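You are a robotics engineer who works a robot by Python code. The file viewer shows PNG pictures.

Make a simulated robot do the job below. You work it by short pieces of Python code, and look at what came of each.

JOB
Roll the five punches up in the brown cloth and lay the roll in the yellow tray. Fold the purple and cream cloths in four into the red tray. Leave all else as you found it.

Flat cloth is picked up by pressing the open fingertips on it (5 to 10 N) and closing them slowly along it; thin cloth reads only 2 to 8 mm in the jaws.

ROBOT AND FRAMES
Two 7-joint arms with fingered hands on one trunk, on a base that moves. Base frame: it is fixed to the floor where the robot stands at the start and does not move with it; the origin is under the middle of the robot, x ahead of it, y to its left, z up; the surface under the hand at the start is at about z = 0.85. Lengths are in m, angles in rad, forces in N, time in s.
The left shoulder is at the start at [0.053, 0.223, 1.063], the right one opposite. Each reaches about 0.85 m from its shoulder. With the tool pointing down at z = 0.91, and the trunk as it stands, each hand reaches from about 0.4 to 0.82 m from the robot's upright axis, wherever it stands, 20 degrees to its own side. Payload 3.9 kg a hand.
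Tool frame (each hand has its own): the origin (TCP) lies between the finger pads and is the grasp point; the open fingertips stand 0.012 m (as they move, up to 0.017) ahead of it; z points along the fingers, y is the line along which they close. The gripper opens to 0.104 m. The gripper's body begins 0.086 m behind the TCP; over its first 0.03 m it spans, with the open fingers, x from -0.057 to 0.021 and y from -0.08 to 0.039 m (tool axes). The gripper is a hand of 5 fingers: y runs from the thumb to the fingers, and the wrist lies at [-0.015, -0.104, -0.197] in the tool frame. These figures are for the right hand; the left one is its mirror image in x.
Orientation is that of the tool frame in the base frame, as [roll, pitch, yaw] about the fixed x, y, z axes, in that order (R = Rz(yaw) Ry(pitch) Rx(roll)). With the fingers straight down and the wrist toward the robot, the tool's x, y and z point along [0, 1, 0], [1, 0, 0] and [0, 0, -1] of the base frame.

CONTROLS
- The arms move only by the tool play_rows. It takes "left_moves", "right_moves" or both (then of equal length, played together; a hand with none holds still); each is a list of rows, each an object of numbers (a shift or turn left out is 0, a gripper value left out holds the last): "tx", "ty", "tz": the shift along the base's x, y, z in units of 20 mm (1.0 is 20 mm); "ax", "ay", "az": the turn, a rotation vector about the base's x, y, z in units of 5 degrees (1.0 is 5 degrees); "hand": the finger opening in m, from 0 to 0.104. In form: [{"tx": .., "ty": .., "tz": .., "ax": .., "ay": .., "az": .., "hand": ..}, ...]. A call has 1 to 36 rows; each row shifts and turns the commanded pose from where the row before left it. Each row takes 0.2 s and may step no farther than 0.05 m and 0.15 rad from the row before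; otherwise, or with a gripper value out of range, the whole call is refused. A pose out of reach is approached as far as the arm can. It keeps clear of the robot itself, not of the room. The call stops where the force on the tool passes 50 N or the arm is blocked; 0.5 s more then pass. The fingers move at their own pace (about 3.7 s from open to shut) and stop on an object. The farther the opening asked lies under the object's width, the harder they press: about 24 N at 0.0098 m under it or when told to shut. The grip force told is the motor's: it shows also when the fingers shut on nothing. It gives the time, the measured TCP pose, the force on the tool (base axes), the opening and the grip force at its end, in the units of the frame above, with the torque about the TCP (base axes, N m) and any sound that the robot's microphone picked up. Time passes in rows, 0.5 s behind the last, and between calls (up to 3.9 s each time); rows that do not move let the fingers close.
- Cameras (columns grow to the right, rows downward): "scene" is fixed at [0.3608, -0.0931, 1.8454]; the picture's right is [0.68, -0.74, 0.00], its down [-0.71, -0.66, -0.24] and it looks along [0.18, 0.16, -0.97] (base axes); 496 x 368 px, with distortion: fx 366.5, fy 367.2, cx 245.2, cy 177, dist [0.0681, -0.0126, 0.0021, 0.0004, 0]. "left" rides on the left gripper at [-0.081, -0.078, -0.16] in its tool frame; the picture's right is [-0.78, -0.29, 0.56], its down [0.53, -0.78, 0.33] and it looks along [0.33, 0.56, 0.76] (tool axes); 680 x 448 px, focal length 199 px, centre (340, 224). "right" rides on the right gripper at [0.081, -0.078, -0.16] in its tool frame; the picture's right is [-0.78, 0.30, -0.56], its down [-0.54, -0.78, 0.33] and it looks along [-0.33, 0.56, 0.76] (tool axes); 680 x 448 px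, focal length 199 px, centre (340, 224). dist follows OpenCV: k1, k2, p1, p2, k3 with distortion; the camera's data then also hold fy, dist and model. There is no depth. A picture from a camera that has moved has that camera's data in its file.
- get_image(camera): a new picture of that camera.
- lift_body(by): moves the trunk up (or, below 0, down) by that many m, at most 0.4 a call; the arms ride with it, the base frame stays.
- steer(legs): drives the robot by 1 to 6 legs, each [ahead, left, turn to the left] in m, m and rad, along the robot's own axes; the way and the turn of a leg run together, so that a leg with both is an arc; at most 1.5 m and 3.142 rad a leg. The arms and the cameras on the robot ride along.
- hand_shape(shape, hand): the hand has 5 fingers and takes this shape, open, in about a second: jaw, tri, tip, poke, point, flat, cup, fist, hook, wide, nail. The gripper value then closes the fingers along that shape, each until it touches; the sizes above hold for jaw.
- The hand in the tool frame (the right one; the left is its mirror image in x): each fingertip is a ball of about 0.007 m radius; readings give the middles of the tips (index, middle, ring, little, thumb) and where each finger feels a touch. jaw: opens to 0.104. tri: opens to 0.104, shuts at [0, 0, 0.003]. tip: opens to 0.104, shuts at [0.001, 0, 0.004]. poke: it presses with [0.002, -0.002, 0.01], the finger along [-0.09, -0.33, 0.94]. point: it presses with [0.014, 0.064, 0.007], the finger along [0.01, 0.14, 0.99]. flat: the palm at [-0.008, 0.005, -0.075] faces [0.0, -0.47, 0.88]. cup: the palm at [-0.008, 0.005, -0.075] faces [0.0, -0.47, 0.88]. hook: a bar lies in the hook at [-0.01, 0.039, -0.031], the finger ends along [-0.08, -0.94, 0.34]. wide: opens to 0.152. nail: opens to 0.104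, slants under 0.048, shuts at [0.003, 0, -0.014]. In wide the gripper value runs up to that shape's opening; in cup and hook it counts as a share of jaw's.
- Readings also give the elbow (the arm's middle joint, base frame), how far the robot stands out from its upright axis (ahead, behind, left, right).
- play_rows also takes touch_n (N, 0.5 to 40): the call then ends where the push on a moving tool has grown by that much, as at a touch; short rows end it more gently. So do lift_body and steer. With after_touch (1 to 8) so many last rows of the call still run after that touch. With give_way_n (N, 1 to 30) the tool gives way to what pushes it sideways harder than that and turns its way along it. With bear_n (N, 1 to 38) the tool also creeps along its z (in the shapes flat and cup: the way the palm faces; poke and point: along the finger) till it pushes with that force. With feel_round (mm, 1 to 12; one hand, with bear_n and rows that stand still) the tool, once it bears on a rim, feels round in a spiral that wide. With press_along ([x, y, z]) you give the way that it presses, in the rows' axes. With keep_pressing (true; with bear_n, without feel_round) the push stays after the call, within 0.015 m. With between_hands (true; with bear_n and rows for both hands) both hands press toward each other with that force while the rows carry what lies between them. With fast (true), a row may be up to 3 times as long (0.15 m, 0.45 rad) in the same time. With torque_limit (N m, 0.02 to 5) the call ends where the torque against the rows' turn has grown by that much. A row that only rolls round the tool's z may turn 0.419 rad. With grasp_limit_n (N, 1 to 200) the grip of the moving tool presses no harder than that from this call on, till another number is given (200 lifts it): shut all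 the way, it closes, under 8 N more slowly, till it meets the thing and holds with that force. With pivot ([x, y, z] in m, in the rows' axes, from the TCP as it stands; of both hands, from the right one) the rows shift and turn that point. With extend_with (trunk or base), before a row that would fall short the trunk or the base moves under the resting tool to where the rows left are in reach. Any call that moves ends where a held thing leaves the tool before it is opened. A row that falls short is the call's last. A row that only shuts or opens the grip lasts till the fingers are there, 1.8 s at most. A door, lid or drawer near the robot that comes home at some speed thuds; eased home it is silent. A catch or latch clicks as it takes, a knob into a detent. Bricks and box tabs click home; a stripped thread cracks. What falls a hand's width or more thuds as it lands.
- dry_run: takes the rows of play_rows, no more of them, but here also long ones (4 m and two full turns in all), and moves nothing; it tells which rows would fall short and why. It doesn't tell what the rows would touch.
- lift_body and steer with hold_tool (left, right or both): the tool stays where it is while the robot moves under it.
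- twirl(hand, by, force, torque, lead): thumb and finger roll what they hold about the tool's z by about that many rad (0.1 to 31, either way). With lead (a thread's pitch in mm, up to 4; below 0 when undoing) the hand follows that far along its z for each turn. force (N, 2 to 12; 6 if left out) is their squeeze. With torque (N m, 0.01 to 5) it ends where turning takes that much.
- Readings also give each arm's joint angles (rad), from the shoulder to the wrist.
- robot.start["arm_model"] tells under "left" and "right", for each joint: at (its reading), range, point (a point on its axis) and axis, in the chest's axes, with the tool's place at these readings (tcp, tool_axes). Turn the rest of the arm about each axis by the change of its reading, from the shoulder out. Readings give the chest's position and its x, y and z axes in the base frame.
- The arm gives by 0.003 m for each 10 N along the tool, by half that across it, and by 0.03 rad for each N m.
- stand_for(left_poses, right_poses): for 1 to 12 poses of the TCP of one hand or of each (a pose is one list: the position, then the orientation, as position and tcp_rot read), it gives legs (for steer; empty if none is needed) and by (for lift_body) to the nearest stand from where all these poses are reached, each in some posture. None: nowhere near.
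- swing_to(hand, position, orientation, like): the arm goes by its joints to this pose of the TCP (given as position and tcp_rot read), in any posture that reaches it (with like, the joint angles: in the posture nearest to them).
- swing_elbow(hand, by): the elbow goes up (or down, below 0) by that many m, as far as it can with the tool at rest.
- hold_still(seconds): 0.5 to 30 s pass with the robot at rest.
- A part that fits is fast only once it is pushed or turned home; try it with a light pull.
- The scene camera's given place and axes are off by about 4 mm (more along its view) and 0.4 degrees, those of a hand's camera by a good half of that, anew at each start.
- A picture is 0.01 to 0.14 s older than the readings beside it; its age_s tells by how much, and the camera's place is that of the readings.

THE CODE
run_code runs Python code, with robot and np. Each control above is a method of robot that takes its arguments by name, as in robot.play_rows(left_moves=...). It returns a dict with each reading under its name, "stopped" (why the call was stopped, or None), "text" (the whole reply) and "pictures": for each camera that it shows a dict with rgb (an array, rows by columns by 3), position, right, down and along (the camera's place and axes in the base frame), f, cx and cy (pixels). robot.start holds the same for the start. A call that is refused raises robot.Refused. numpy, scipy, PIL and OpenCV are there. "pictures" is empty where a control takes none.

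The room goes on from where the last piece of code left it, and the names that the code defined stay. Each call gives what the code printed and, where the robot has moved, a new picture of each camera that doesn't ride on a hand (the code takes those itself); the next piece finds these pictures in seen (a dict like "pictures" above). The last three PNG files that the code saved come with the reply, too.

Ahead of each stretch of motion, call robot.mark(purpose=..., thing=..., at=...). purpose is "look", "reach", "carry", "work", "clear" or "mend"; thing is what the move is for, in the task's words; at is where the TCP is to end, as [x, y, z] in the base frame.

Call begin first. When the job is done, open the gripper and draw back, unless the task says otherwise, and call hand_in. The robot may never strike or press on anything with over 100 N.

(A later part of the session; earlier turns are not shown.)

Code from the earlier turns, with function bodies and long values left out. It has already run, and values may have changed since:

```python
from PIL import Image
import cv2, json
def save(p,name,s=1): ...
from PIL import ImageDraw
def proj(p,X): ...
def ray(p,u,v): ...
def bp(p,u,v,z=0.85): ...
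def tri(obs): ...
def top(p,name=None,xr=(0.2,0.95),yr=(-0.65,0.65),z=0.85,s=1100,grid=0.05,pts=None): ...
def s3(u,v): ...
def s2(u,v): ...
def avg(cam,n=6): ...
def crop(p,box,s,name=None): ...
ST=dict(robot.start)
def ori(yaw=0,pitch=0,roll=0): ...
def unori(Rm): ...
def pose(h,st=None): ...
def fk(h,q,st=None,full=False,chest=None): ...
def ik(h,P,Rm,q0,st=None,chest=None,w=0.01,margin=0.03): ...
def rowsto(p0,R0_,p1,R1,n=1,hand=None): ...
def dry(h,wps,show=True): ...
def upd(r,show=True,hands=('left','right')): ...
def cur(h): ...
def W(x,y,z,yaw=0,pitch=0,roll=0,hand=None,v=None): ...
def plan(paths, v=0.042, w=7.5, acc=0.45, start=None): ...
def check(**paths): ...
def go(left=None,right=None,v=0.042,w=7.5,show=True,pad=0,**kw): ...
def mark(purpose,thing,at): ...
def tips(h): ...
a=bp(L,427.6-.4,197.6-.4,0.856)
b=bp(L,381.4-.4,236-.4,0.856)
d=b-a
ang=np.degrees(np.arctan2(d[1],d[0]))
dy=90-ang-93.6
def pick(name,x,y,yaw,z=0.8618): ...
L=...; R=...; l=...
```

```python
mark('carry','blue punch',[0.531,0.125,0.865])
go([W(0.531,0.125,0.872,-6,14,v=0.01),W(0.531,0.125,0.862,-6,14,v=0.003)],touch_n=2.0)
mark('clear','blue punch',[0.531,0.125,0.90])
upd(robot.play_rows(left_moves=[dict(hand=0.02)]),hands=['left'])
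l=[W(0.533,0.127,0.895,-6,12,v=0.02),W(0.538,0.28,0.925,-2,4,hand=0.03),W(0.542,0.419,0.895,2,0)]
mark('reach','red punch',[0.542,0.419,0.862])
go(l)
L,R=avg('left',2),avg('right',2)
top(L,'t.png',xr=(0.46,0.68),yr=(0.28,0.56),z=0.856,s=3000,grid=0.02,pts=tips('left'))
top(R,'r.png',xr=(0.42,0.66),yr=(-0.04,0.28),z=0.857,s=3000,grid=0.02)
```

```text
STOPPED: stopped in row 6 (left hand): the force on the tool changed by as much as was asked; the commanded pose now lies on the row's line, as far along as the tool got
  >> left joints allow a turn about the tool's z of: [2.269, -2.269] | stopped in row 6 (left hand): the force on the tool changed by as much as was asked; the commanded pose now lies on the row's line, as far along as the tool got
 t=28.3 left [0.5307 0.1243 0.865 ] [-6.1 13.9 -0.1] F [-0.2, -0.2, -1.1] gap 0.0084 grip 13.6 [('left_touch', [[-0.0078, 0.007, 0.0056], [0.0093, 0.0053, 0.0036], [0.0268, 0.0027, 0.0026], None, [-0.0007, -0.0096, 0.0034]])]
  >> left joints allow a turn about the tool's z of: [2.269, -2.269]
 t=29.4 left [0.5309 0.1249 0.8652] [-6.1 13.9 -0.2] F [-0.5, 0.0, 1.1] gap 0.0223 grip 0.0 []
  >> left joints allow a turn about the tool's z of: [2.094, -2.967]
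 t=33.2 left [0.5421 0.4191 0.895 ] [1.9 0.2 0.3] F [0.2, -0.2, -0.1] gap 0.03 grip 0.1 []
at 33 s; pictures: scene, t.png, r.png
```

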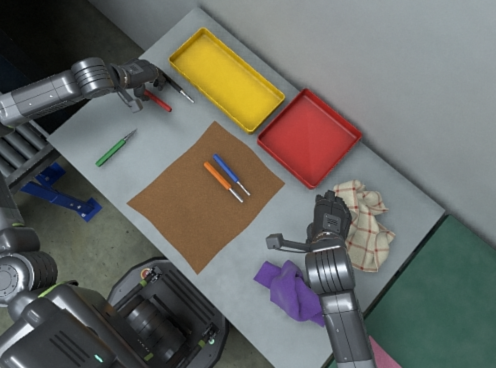

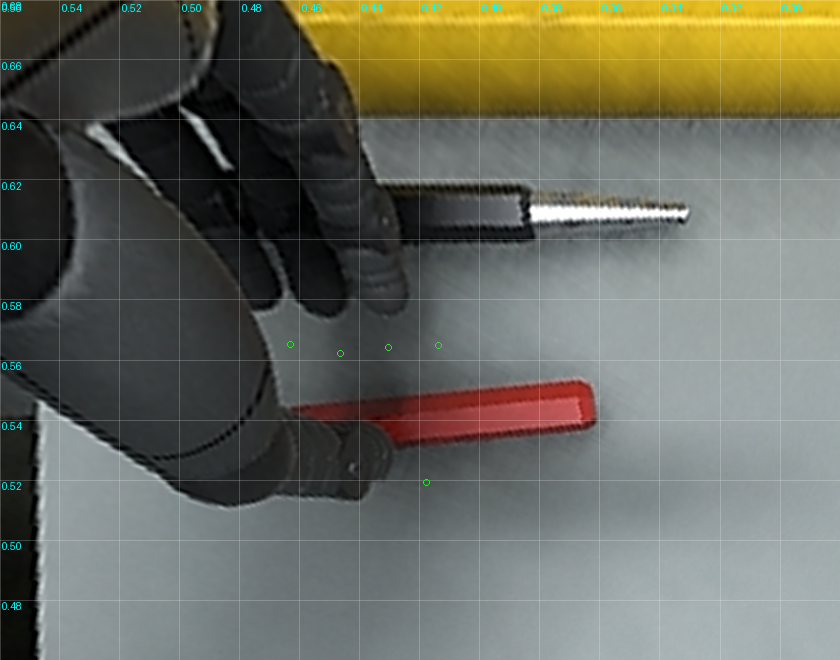

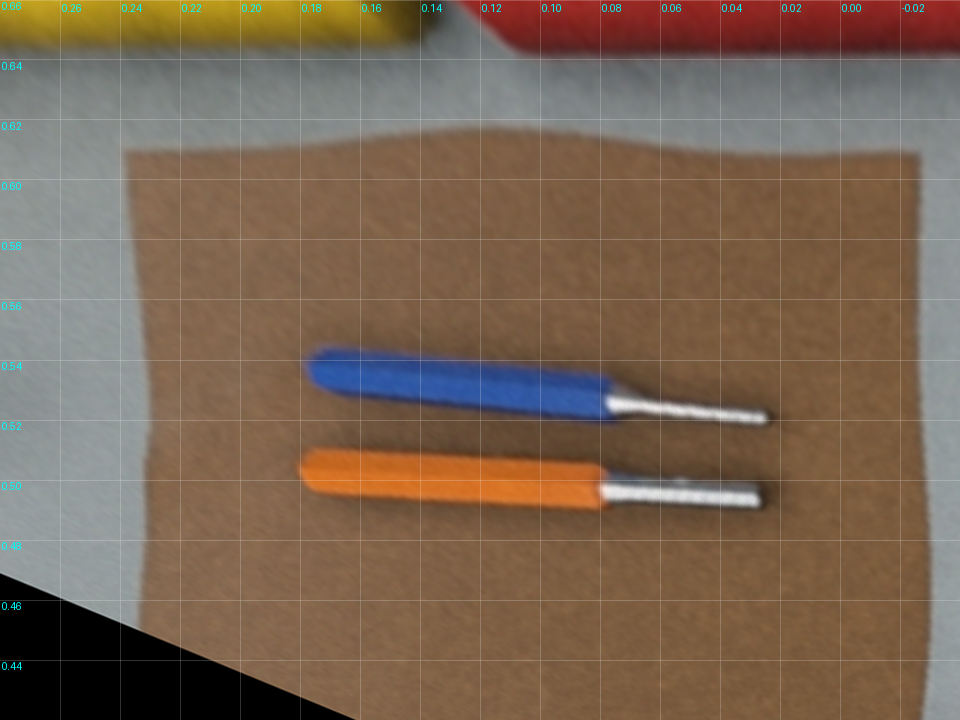

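```python
if pick('red punch',0.541,0.417,1.5):
    l=[W(0.540,0.413,0.895,1,v=0.02),W(0.525,0.25,0.925,-5),W(0.513,0.099,0.893,-9)]
    mark('carry','red punch',[0.513,0.097,0.875])
    go(l)
    L,R=avg('left',2),avg('right',2)
    z=pose('left')[0][2]-0.004
    top(L,'t.png',xr=(0.44,0.60),yr=(-0.0,0.24),z=z,s=4000,grid=0.02,pts=tips('left'))
    top(L,'l.png',xr=(0.44,0.60),yr=(-0.0,0.24),z=0.857,s=4000,grid=0.02,pts=tips('left'))
    crop(R,(40,40,240,240),5,'r.png')
```

```text
>> left joints allow a turn about the tool's z of: [2.269, -2.967]
 t=36.1 left [0.5408 0.4164 0.8617] [ 1.8  0.  -0.2] F [0.4, 0.2, 0.8] gap 0.0107 grip 14.2 [('left_touch', [[-0.006, 0.0073, 0.0033], [0.011, 0.0068, 0.0031], [0.028, 0.0033, 0.0023], None, [-0.0001, -0.0089, 0.0024]])]
  >> left joints allow a turn about the tool's z of: [3.665, -2.443]
 t=39.7 left [0.5129 0.1001 0.8923] [-9.3 -0.3 -0.1] F [-0.1, 0.2, -1.2] gap 0.0103 grip 14.2 [('left_touch', [[-0.0074, 0.0083, 0.0048], [0.0104, 0.0063, 0.0041], [0.0278, 0.0046, 0.0014], None, [-0.0002, -0.0085, 0.0027]])]
at 40 s; pictures: scene, t.png, l.png, r.png
```

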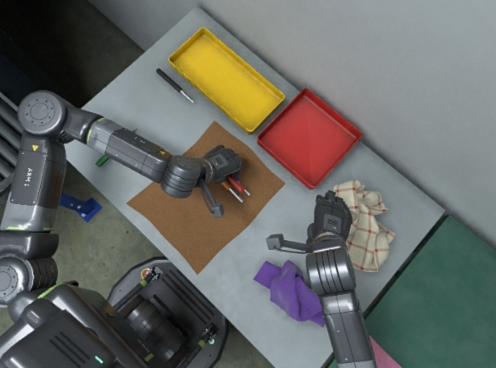

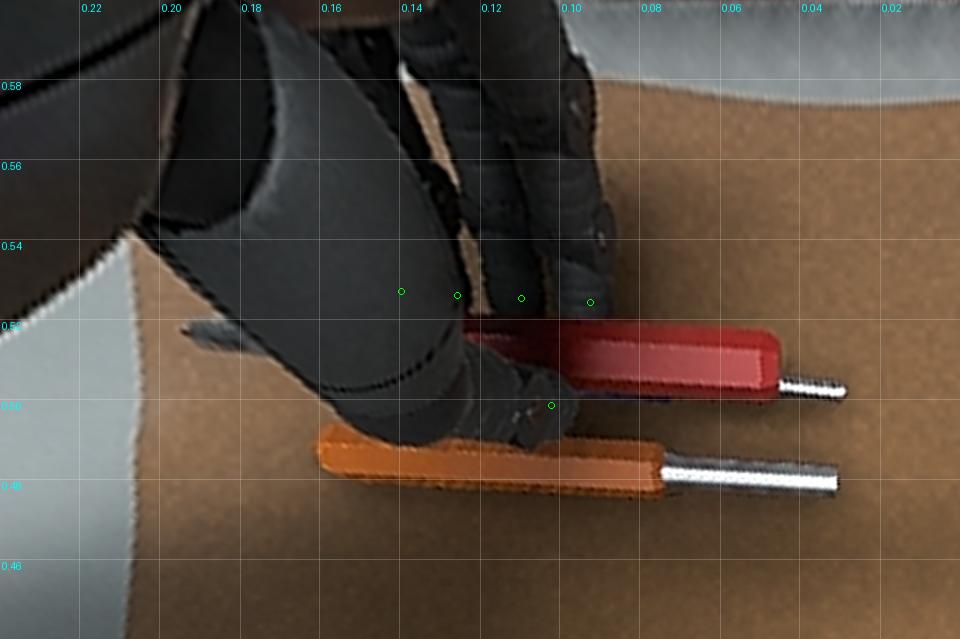

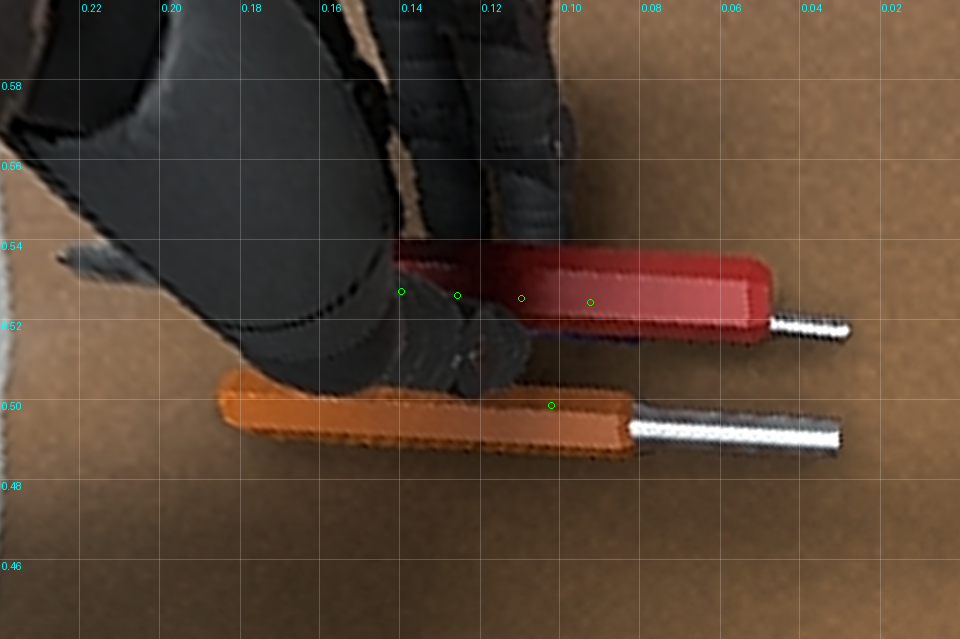

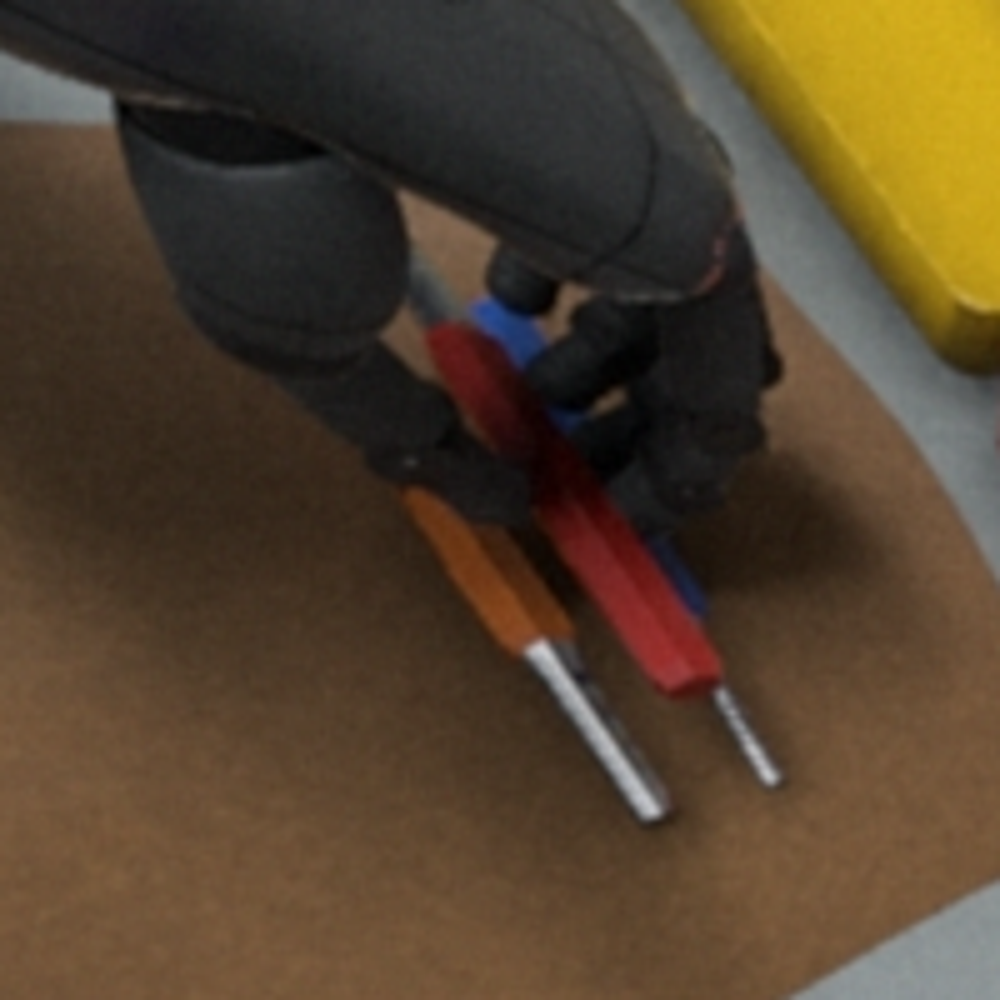

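```python
mark('carry','red punch',[0.511,0.098,0.875])
go([W(0.511,0.098,0.883,-9.3,v=0.01),W(0.511,0.098,0.8752,-9.3,v=0.003)],touch_n=1.5)
mark('clear','red punch',[0.511,0.098,0.90])
upd(robot.play_rows(left_moves=[dict(hand=0.022)]),hands=['left'])
l=[W(0.510,0.102,0.90,-11,v=0.02),W(0.43,0.28,0.93,-55,hand=0.03),W(0.349,0.393,0.895,-94)]
if check(left=l):
    mark('reach','green punch',[0.349,0.393,0.862])
    go(l)
L,R=avg('left',2),avg('right',2)
top(L,'t.png',xr=(0.26,0.48),yr=(0.28,0.50),z=0.856,s=3000,grid=0.02,pts=tips('left'))
top(R,'r.png',xr=(0.42,0.66),yr=(-0.04,0.28),z=0.857,s=3000,grid=0.02)
```

```text
STOPPED: stopped in row 4 (left hand): the force on the tool changed by as much as was asked; the commanded pose now lies on the row's line, as far along as the tool got
  >> left joints allow a turn about the tool's z of: [3.665, -2.094] | stopped in row 4 (left hand): the force on the tool changed by as much as was asked; the commanded pose now lies on the row's line, as far along as the tool got
 t=41.4 left [0.5113 0.098  0.8779] [-9.2  0.2  0.2] F [0.3, 0.1, -1.7] gap 0.0103 grip 13.8 [('left_touch', [[-0.0068, 0.0074, 0.0039], [0.0103, 0.0063, 0.0042], [0.0273, 0.0038, 0.0016], None, [0.0009, -0.0093, 0.0033]])]
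  >> left joints allow a turn about the tool's z of: [3.665, -2.094]
 t=42.7 left [0.5108 0.0979 0.8779] [-9.2  0.1  0.2] F [0.1, 0.1, -0.3] gap 0.0212 grip 0.1 []
14 rows: every row is in reach
  >> left joints allow a turn about the tool's z of: [2.094, -2.793]
 t=46.6 left [0.3491 0.3929 0.8951] [-93.8  -0.2   0.1] F [0.3, -0.1, -0.2] gap 0.029 grip 0.1 []
at 47 s; pictures: scene, t.png, r.png
```

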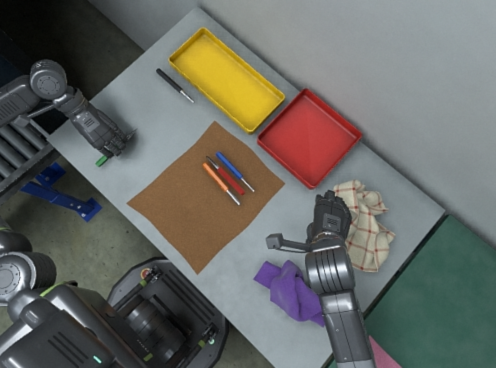

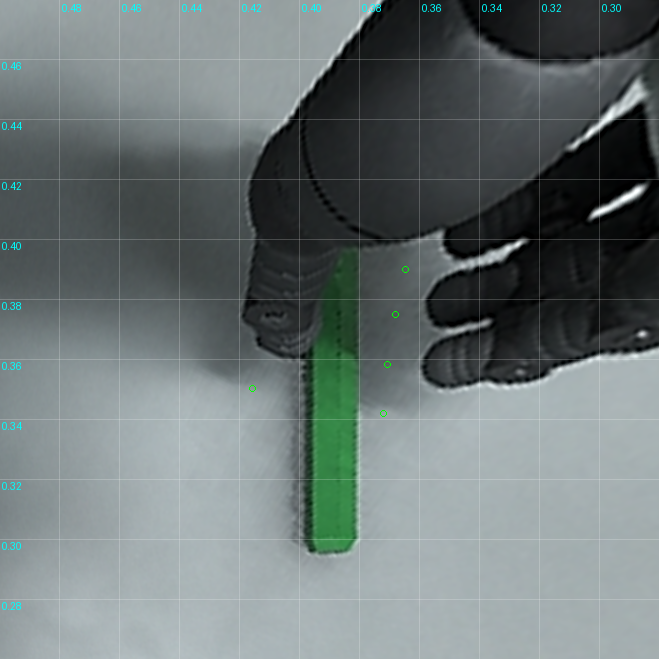

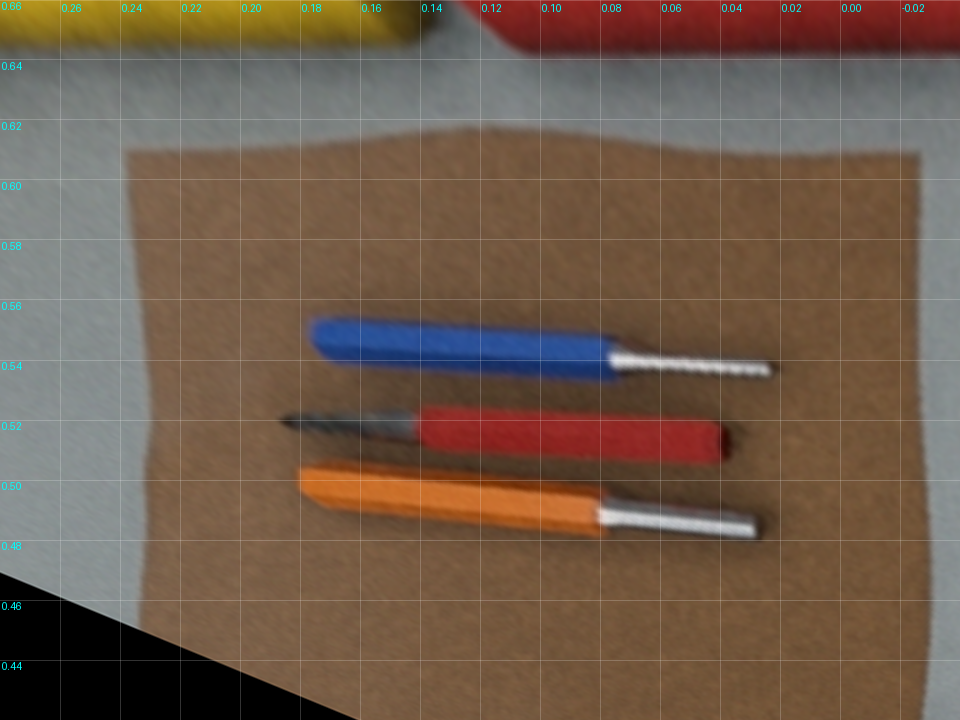

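```python
if pick('green punch',0.351,0.391,-94):
    l=[W(0.353,0.387,0.895,-92,v=0.02),W(0.43,0.25,0.925,-50),W(0.502,0.102,0.893,-9)]
    mark('carry','green punch',[0.502,0.10,0.875])
    go(l)
    L,R=avg('left',2),avg('right',2)
    z=pose('left')[0][2]-0.004
    top(L,'t.png',xr=(0.44,0.60),yr=(-0.0,0.24),z=z,s=4000,grid=0.02,pts=tips('left'))
    top(L,'l.png',xr=(0.44,0.60),yr=(-0.0,0.24),z=0.857,s=4000,grid=0.02,pts=tips('left'))
    crop(R,(40,40,240,240),5,'r.png')
```

```text
>> left joints allow a turn about the tool's z of: [2.094, -3.665]
 t=49.3 left [0.3513 0.3904 0.8618] [-93.8   0.1  -0.3] F [0.2, -0.1, 1.9] gap 0.0115 grip 13.9 [('left_touch', [[-0.0074, 0.0078, 0.0039], [0.0111, 0.0062, 0.0039], [0.0269, 0.0041, 0.0021], None, [0.0001, -0.0083, 0.0038]])]
  >> left joints allow a turn about the tool's z of: [3.665, -2.094]
 t=53.5 left [0.5016 0.1026 0.892 ] [-9.2 -0.1  0.1] F [0.1, 0.0, -1.7] gap 0.0092 grip 14.0 [('left_touch', [[-0.0069, 0.0074, 0.0035], [0.0098, 0.0058, 0.0046], [0.0269, 0.0042, 0.0023], None, [0.0008, -0.0094, 0.0036]])]
at 53 s; pictures: scene, t.png, l.png, r.png
```

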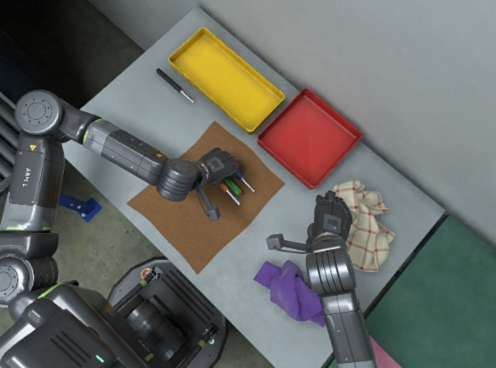

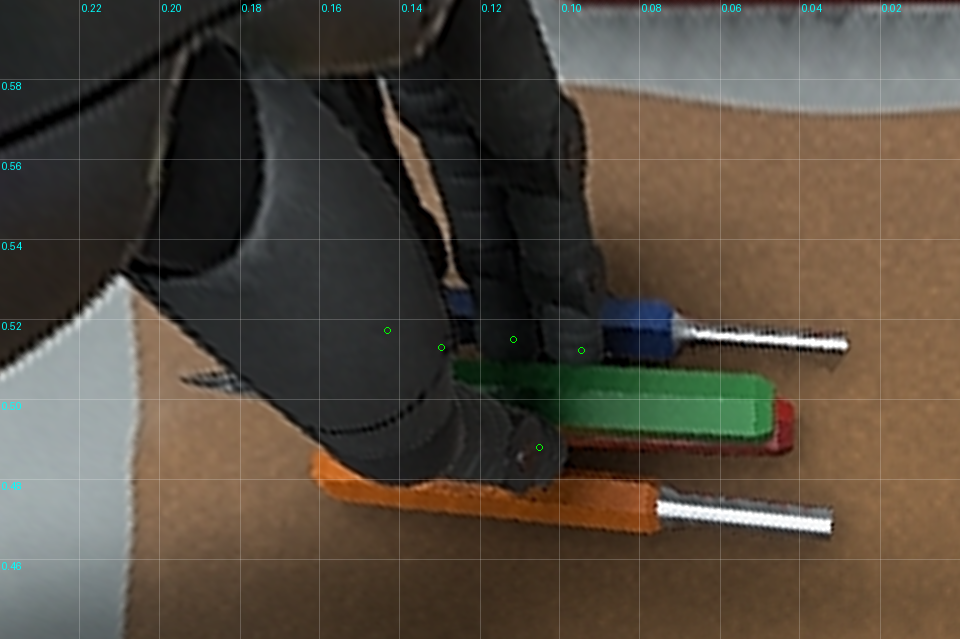

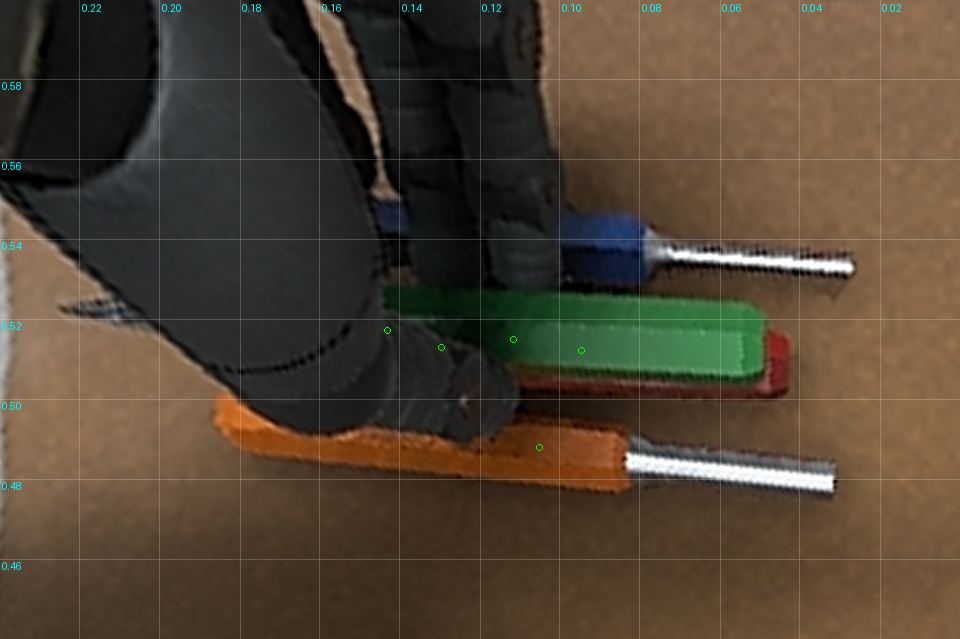

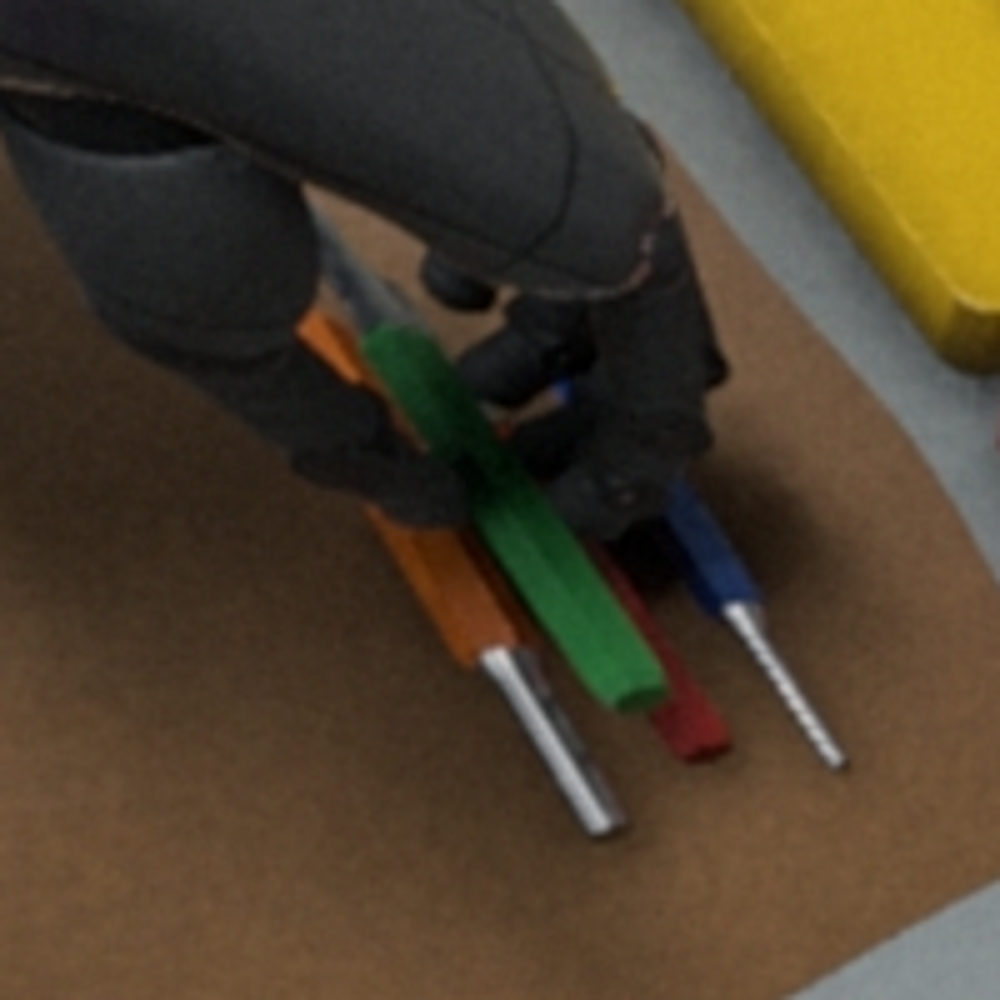

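```python
def side(p,h,xt,name,s=5000,yr=(-0.08,0.09),zr=(-0.10,0.03)):
    P_,Rm=pose(h); H=int((zr[1]-zr[0])*s); Wd=int((yr[1]-yr[0])*s)
    zs=zr[0]+(np.arange(H)+.5)/s; ys=yr[0]+(np.arange(Wd)+.5)/s
    X=np.stack(np.broadcast_arrays(xt,ys[None,:],zs[:,None]),-1)@Rm.T+P_
    uv=proj(p,X).astype(np.float32); im=cv2.remap(p['rgb'],uv[...,0],uv[...,1],cv2.INTER_CUBIC)
    I=Image.fromarray((255*(im/255.)**0.6).astype(np.uint8)); d=ImageDraw.Draw(I,'RGBA')
    for z in np.arange(zr[0],zr[1],0.01): r=(z-zr[0])*s; d.line([(0,r),(Wd,r)],fill=(255,255,255,60)); d.text((2,r),'%.2f'%z,fill=(0,255,255,255))
    for y in np.arange(yr[0],yr[1],0.01): c=(y-yr[0])*s; d.line([(c,0),(c,H)],fill=(255,255,255,60)); d.text((c+2,2),'%.2f'%y,fill=(0,255,255,255))
    I.save(name)
mark('carry','green punch',[0.501,0.10,0.875])
go([W(0.5012,0.10,0.881,-9.8,v=0.01),W(0.5012,0.10,0.8745,-9.8,v=0.003)],touch_n=2.5)
mark('clear','green punch',[0.501,0.10,0.90])
upd(robot.play_rows(left_moves=[dict(hand=0.019)]),hands=['left'])
l=[W(0.502,0.104,0.90,-9,v=0.02),W(0.55,0.28,0.935,-7,-4,hand=0.028),W(0.600,0.43,0.91,-4,-8)]
if check(left=l):
    mark('reach','black punch',[0.603,0.43,0.862])
    go(l)
L,R=avg('left',2),avg('right',2)
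top(L,'t.png',xr=(0.52,0.70),yr=(0.28,0.52),z=0.856,s=3000,grid=0.02,pts=tips('left'))
side(L,'left',-0.006,'l.png')
top(R,'r.png',xr=(0.42,0.66),yr=(-0.04,0.28),z=0.857,s=3000,grid=0.02)
```

```text
STOPPED: stopped in row 4 (left hand): the force on the tool changed by as much as was asked; the commanded pose now lies on the row's line, as far along as the tool got
  >> left joints allow a turn about the tool's z of: [3.665, -2.094] | stopped in row 4 (left hand): the force on the tool changed by as much as was asked; the commanded pose now lies on the row's line, as far along as the tool got
 t=55.1 left [0.5014 0.0999 0.8773] [-9.7 -0.1  0.1] F [0.5, 0.0, -0.1] gap 0.0092 grip 14.0 [('left_touch', [[-0.0076, 0.0085, 0.0049], [0.0086, 0.0069, 0.0063], [0.0273, 0.0037, 0.0026], None, [-0.0003, -0.0087, 0.0036]])]
  >> left joints allow a turn about the tool's z of: [3.665, -2.094]
 t=56.8 left [0.5016 0.0997 0.8777] [-9.7  0.   0.1] F [-0.1, -0.1, 0.5] gap 0.0208 grip 0.1 [('left_touch', [[-0.0096, 0.0169, 0.0127], None, None, None, None])]
12 rows: every row is in reach
  >> left joints allow a turn about the tool's z of: [1.571, -2.793]
 t=60.8 left [0.5997 0.4301 0.909 ] [-4.5 -7.8  0. ] F [-0.1, 0.0, -0.1] gap 0.0273 grip 0.0 []
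at 61 s; pictures: scene, t.png, l.png, r.png
```

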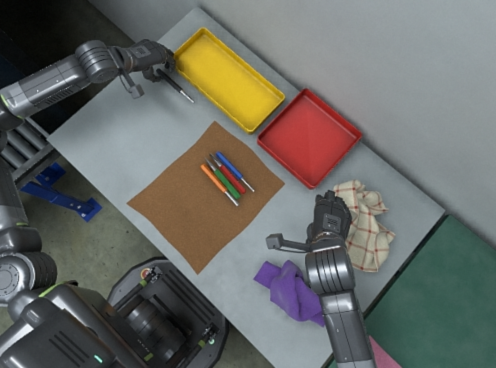

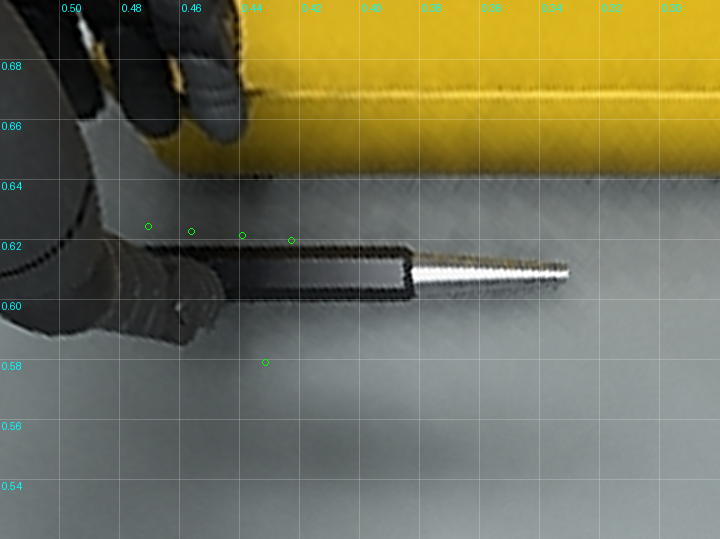

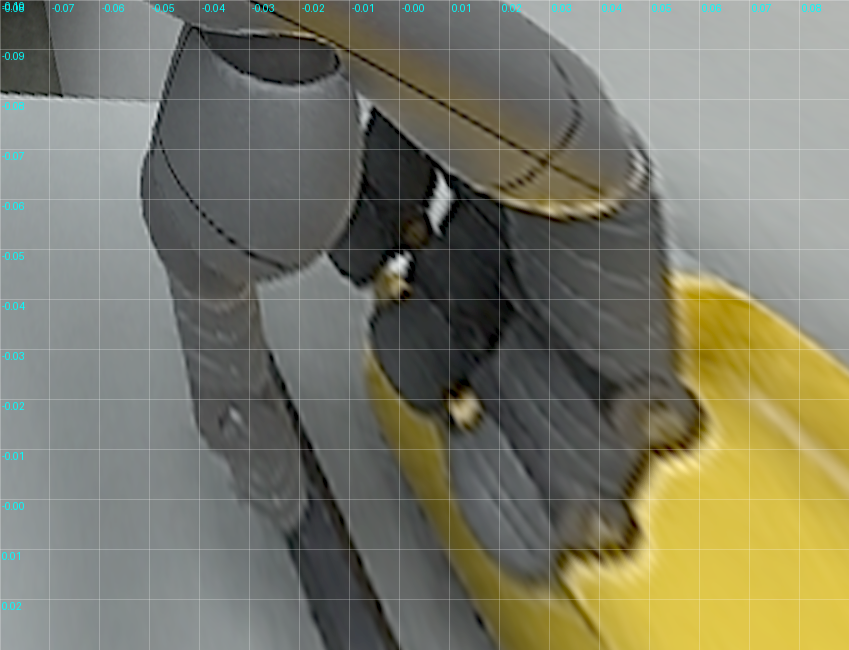

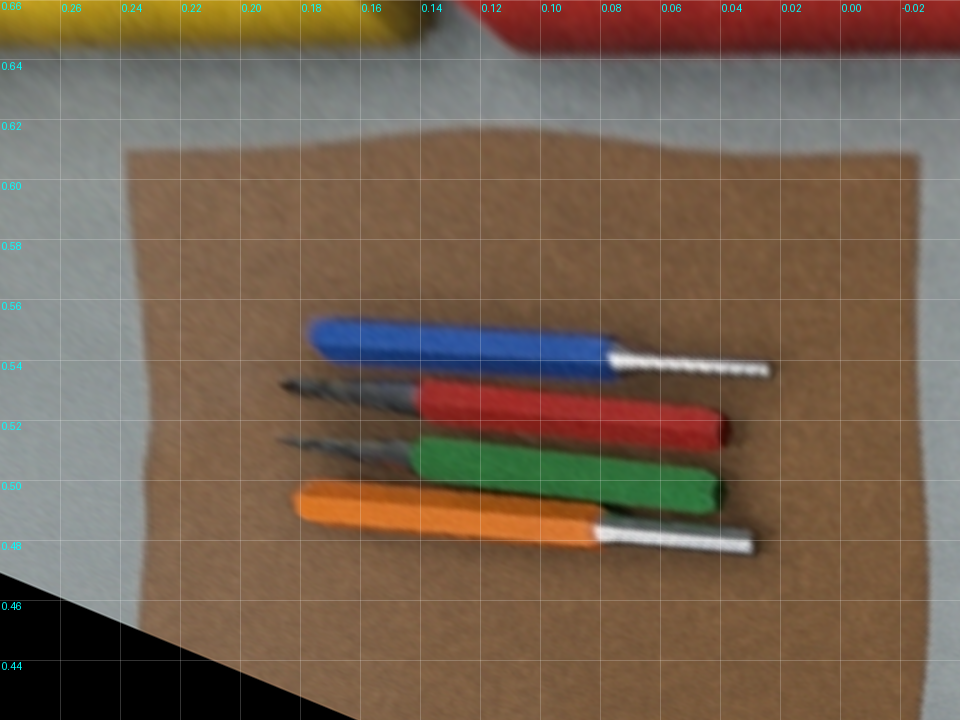

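```python
mark('reach','black punch',[0.603,0.43,0.862])
go([W(0.606,0.430,0.885,-3,-9,v=0.015),W(0.606,0.430,0.870,-3,-8,v=0.008),W(0.6025,0.430,0.8625,-3,-2,v=0.004)],touch_n=4)
upd(robot.play_rows(left_moves=[dict(hand=0.0)],grasp_limit_n=14),hands=['left'])
L=avg('left',2); top(L,'t.png',xr=(0.52,0.70),yr=(0.28,0.52),z=0.856,s=3000,grid=0.02,pts=tips('left'))
```

```text
STOPPED: stopped in row 4 (left hand): the force on the tool changed by as much as was asked; the commanded pose now lies on the row's line, as far along as the tool got
  >> left joints allow a turn about the tool's z of: [1.571, -2.793] | stopped in row 4 (left hand): the force on the tool changed by as much as was asked; the commanded pose now lies on the row's line, as far along as the tool got
 t=63.0 left [0.6064 0.4292 0.8803] [-2.8 -9.  -0.3] F [-0.2, 0.1, 0.6] gap 0.0273 grip 0.1 [('left_touch', [None, [0.0116, 0.0366, 0.0009], None, None, None])]
  >> left joints allow a turn about the tool's z of: [1.571, -2.793]
 t=64.7 left [0.6065 0.4292 0.8801] [-2.8 -8.9 -0.3] F [0.3, 0.1, -0.1] gap 0.0 grip 3.3 []
at 65 s; pictures: scene, t.png
```

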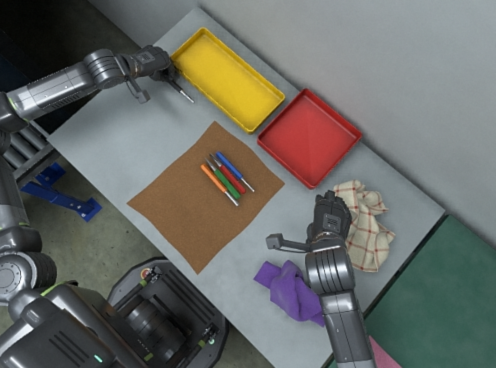

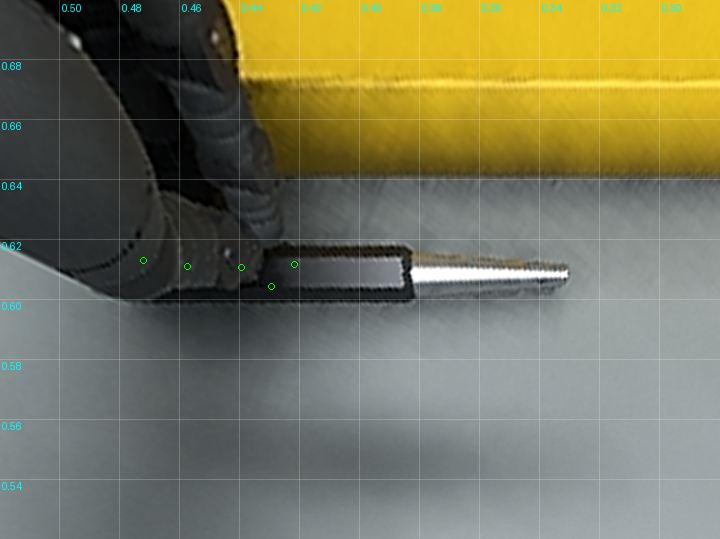

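```python
mark('mend','black punch',[0.567,0.425,0.864])
go([W(0.567,0.424,0.878,0,0,hand=0.104)],pad=10)
print(ST['left_fingertips']); print(np.round(tips('left'),4))
L=avg('left',2); top(L,'t.png',xr=(0.48,0.70),yr=(0.28,0.52),z=0.856,s=3000,grid=0.02,pts=tips('left'))
side(L,'left',-0.006,'l.png')
```

```text
>> left joints allow a turn about the tool's z of: [1.745, -2.793]
 t=67.7 left [0.5665 0.4246 0.8778] [0.  0.3 0.1] F [0.2, 0.0, -0.2] gap 0.1012 grip 0.2 []
[[-0.0077, 0.0587, 0.0031], [0.011, 0.0587, 0.0044], [0.0278, 0.0598, -0.0002], [0.0435, 0.0561, -0.0196], [-0.0007, -0.0585, 0.0017]]
[[0.6252 0.4169 0.8744]
 [0.6252 0.4356 0.8731]
 [0.6263 0.4524 0.8777]
 [0.6227 0.4681 0.8972]
 [0.508  0.4239 0.8764]]
at 68 s; pictures: scene, t.png, l.png
```

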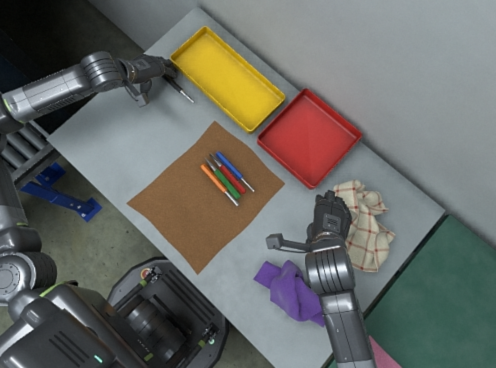

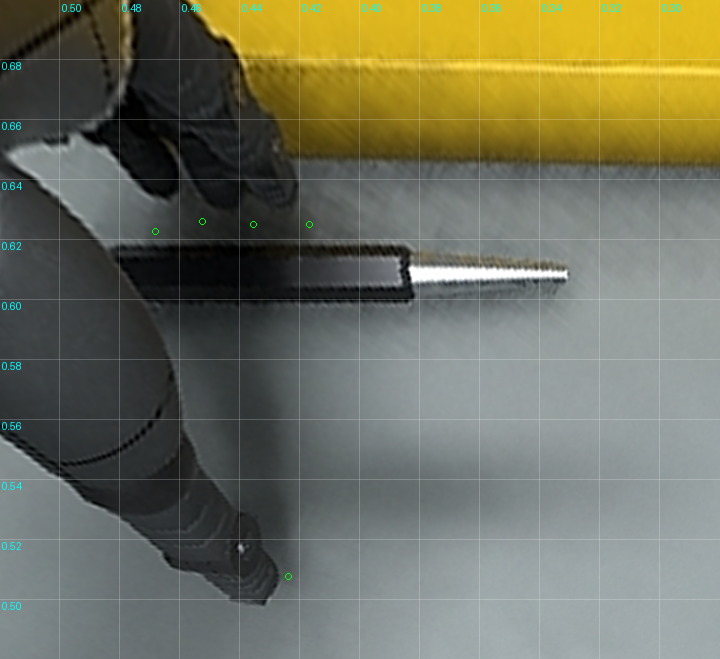

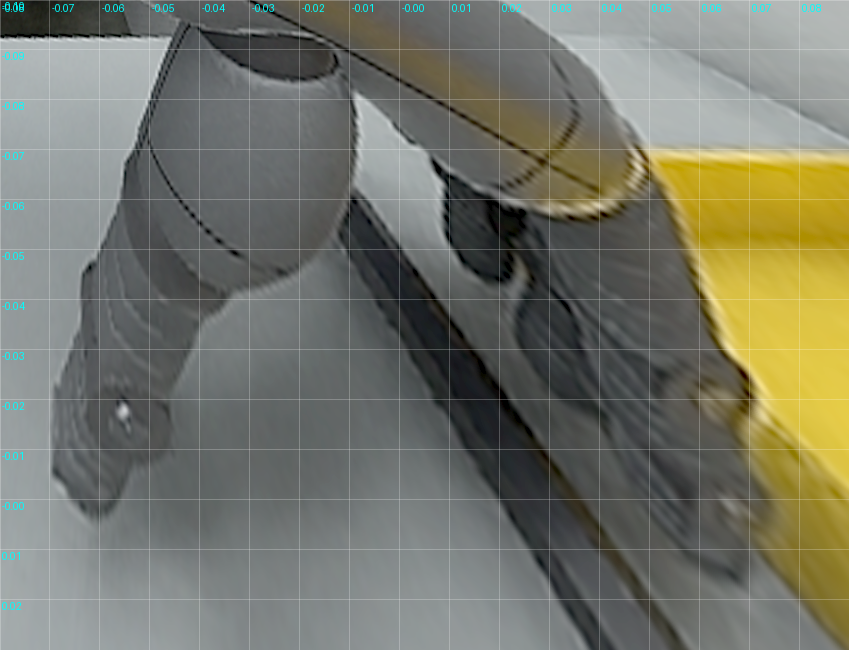

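```python
mark('reach','black punch',[0.567,0.428,0.863])
r=go([W(0.567,0.426,0.8645,0,0,v=0.008)],touch_n=4)
if not r['stopped']:
    rows=[dict(hand=0.0,tz=0.0,tx=0.02,az=-0.05) for i in range(10)]+[dict(hand=0.0,tz=-0.027,tx=0.02,az=-0.05) for i in range(5)]+[dict(hand=0.0)]
    upd(robot.play_rows(left_moves=rows,grasp_limit_n=14),hands=['left'])
L=avg('left',2); top(L,'t.png',xr=(0.48,0.70),yr=(0.28,0.52),z=0.856,s=3000,grid=0.02,pts=tips('left'))
```

```text
>> left joints allow a turn about the tool's z of: [1.745, -2.793]
 t=68.9 left [0.5666 0.4258 0.8646] [ 0.  -0.3 -0. ] F [0.1, -0.2, -0.3] gap 0.1012 grip 0.1 []
  >> left joints allow a turn about the tool's z of: [1.745, -2.793]
 t=72.8 left [0.5728 0.4261 0.8622] [-3.3 -0.2 -0.2] F [0.0, 0.3, 0.6] gap 0.034 grip 14.5 [('left_touch', [[-0.0092, 0.0454, 0.0128], [0.0093, 0.0062, 0.005], None, None, [-0.0007, -0.0067, 0.0032]])]
at 73 s; pictures: scene, t.png
```

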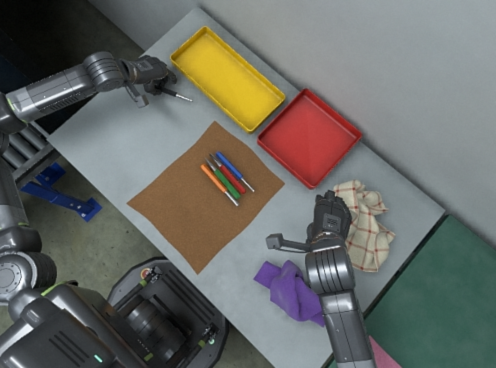

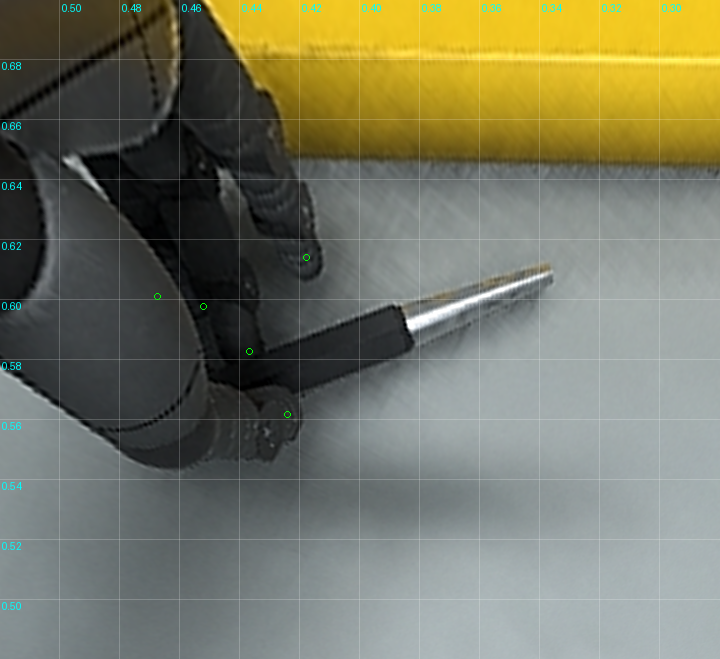

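```python
mark('reach','black punch',[0.573,0.426,0.866])
upd(robot.play_rows(left_moves=[dict(tz=0.1,hand=0.0),dict(tz=0.1,hand=0.0),dict(hand=0.0)]),hands=['left'])
print(ST['left_fingertips'])
L=avg('left',2); top(L,'t.png',xr=(0.48,0.70),yr=(0.28,0.52),z=0.858,s=3000,grid=0.02,pts=tips('left'))
```

```text
>> left joints allow a turn about the tool's z of: [1.745, -2.793]
 t=73.8 left [0.5726 0.426  0.8657] [-3.3 -0.2 -0.1] F [0.1, 0.0, -1.4] gap 0.0315 grip 13.9 [('left_touch', [None, [0.0101, 0.0055, 0.0045], None, None, [-0.0007, -0.0069, 0.0025]])]
[[-0.0056, 0.0375, 0.0061], [0.0118, 0.0083, 0.0048], [0.0273, 0.0231, -0.0004], [0.0432, 0.0245, -0.0119], [-0.0026, -0.0107, 0.0012]]
at 74 s; pictures: scene, t.png
```

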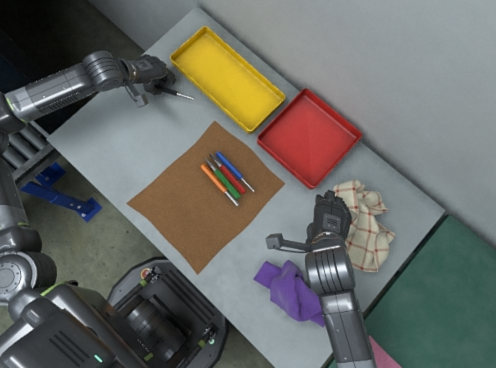

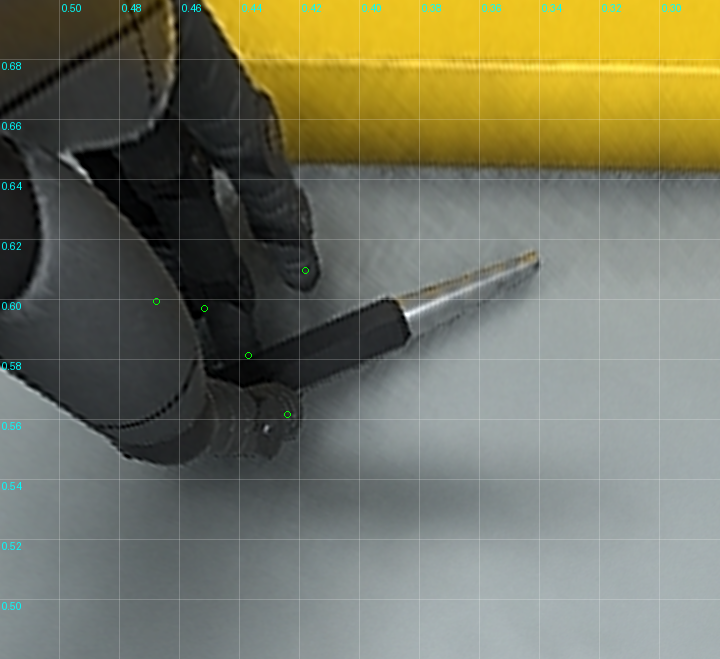

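```python
mark('mend','black punch',[0.574,0.427,0.862])
upd(robot.play_rows(left_moves=[dict(tz=-0.1),dict(hand=0.036)]),hands=['left'])
print(ST['left_fingertips'])
L=avg('left',2); top(L,'t.png',xr=(0.48,0.70),yr=(0.28,0.52),z=0.856,s=3000,grid=0.02,pts=tips('left'))
```

```text
>> left joints allow a turn about the tool's z of: [1.745, -2.793]
 t=75.1 left [0.573  0.4262 0.8642] [-3.3 -0.2 -0.2] F [0.1, 0.0, -0.1] gap 0.0281 grip 0.0 []
[[-0.0061, 0.0341, 0.0056], [0.0117, 0.0106, 0.005], [0.0268, 0.025, -0.0002], [0.0429, 0.027, -0.0122], [-0.0025, -0.0144, 0.001]]
at 76 s; pictures: scene, t.png
```

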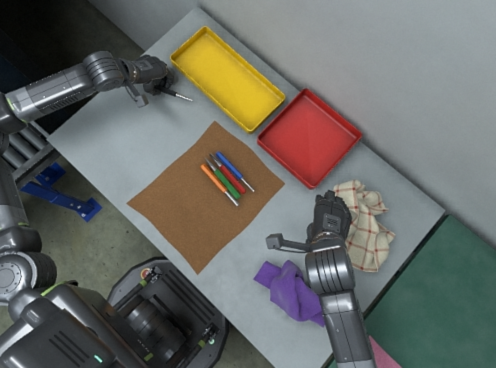

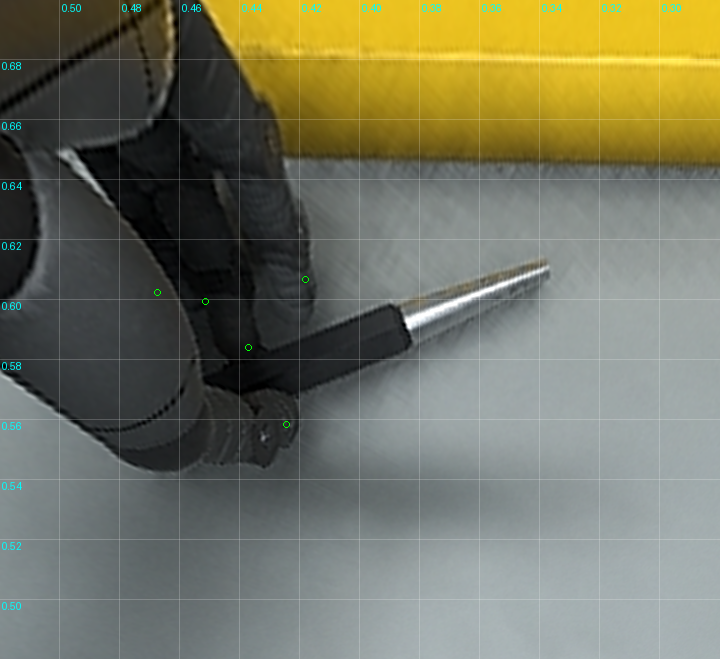

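```python
go([W(0.576,0.427,0.8622,14,0,hand=0.034)],pad=2,show=False)
print(ST['left_fingertips'])
upd(robot.play_rows(left_moves=[dict(hand=0.0)],grasp_limit_n=14),hands=['left'])
t=ST['left_touch']
if 0.007<ST['left_finger_gap']<0.014 and t[0] and t[4]:
    l=[W(0.573,0.423,0.895,12,v=0.02),W(0.535,0.27,0.925,0),W(0.499,0.122,0.895,-10)]
    mark('carry','black punch',[0.499,0.12,0.875])
    go(l)
    L,R=avg('left',2),avg('right',2)
    z=pose('left')[0][2]-0.004
    top(L,'t.png',xr=(0.44,0.60),yr=(-0.0,0.24),z=z,s=4000,grid=0.02,pts=tips('left'))
    top(L,'l.png',xr=(0.44,0.60),yr=(-0.0,0.24),z=0.857,s=4000,grid=0.02,pts=tips('left'))
    crop(R,(40,40,240,240),5,'r.png')
```

```text
[[-0.0049, 0.0134, 0.0015], [0.0117, 0.0106, 0.005], [0.0273, 0.0236, -0.0002], [0.0428, 0.0257, -0.0116], [-0.0011, -0.0142, 0.0006]]
  >> left joints allow a turn about the tool's z of: [1.92, -2.443]
 t=81.3 left [0.5761 0.4265 0.8634] [13.7  0.   0.3] F [-0.7, 0.1, 3.7] gap 0.0137 grip 13.8 [('left_touch', [[-0.007, 0.0086, 0.0033], [0.0111, 0.0063, 0.0055], [0.0265, 0.0028, 0.0018], None, [-0.0016, -0.008, 0.0025]])]
STOPPED: stopped in row 7 (left hand): the held thing left the tool; the commanded pose is now the measured one
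  >> left joints allow a turn about the tool's z of: [3.316, -2.618] | stopped in row 7 (left hand): the held thing left the tool; the commanded pose is now the measured one
 t=83.0 left [0.5347 0.2683 0.9232] [-0.1  0.2  0.1] F [0.3, -0.3, 0.1] gap 0.0 grip 3.6 []
at 83 s; pictures: scene, t.png, l.png, r.png
```

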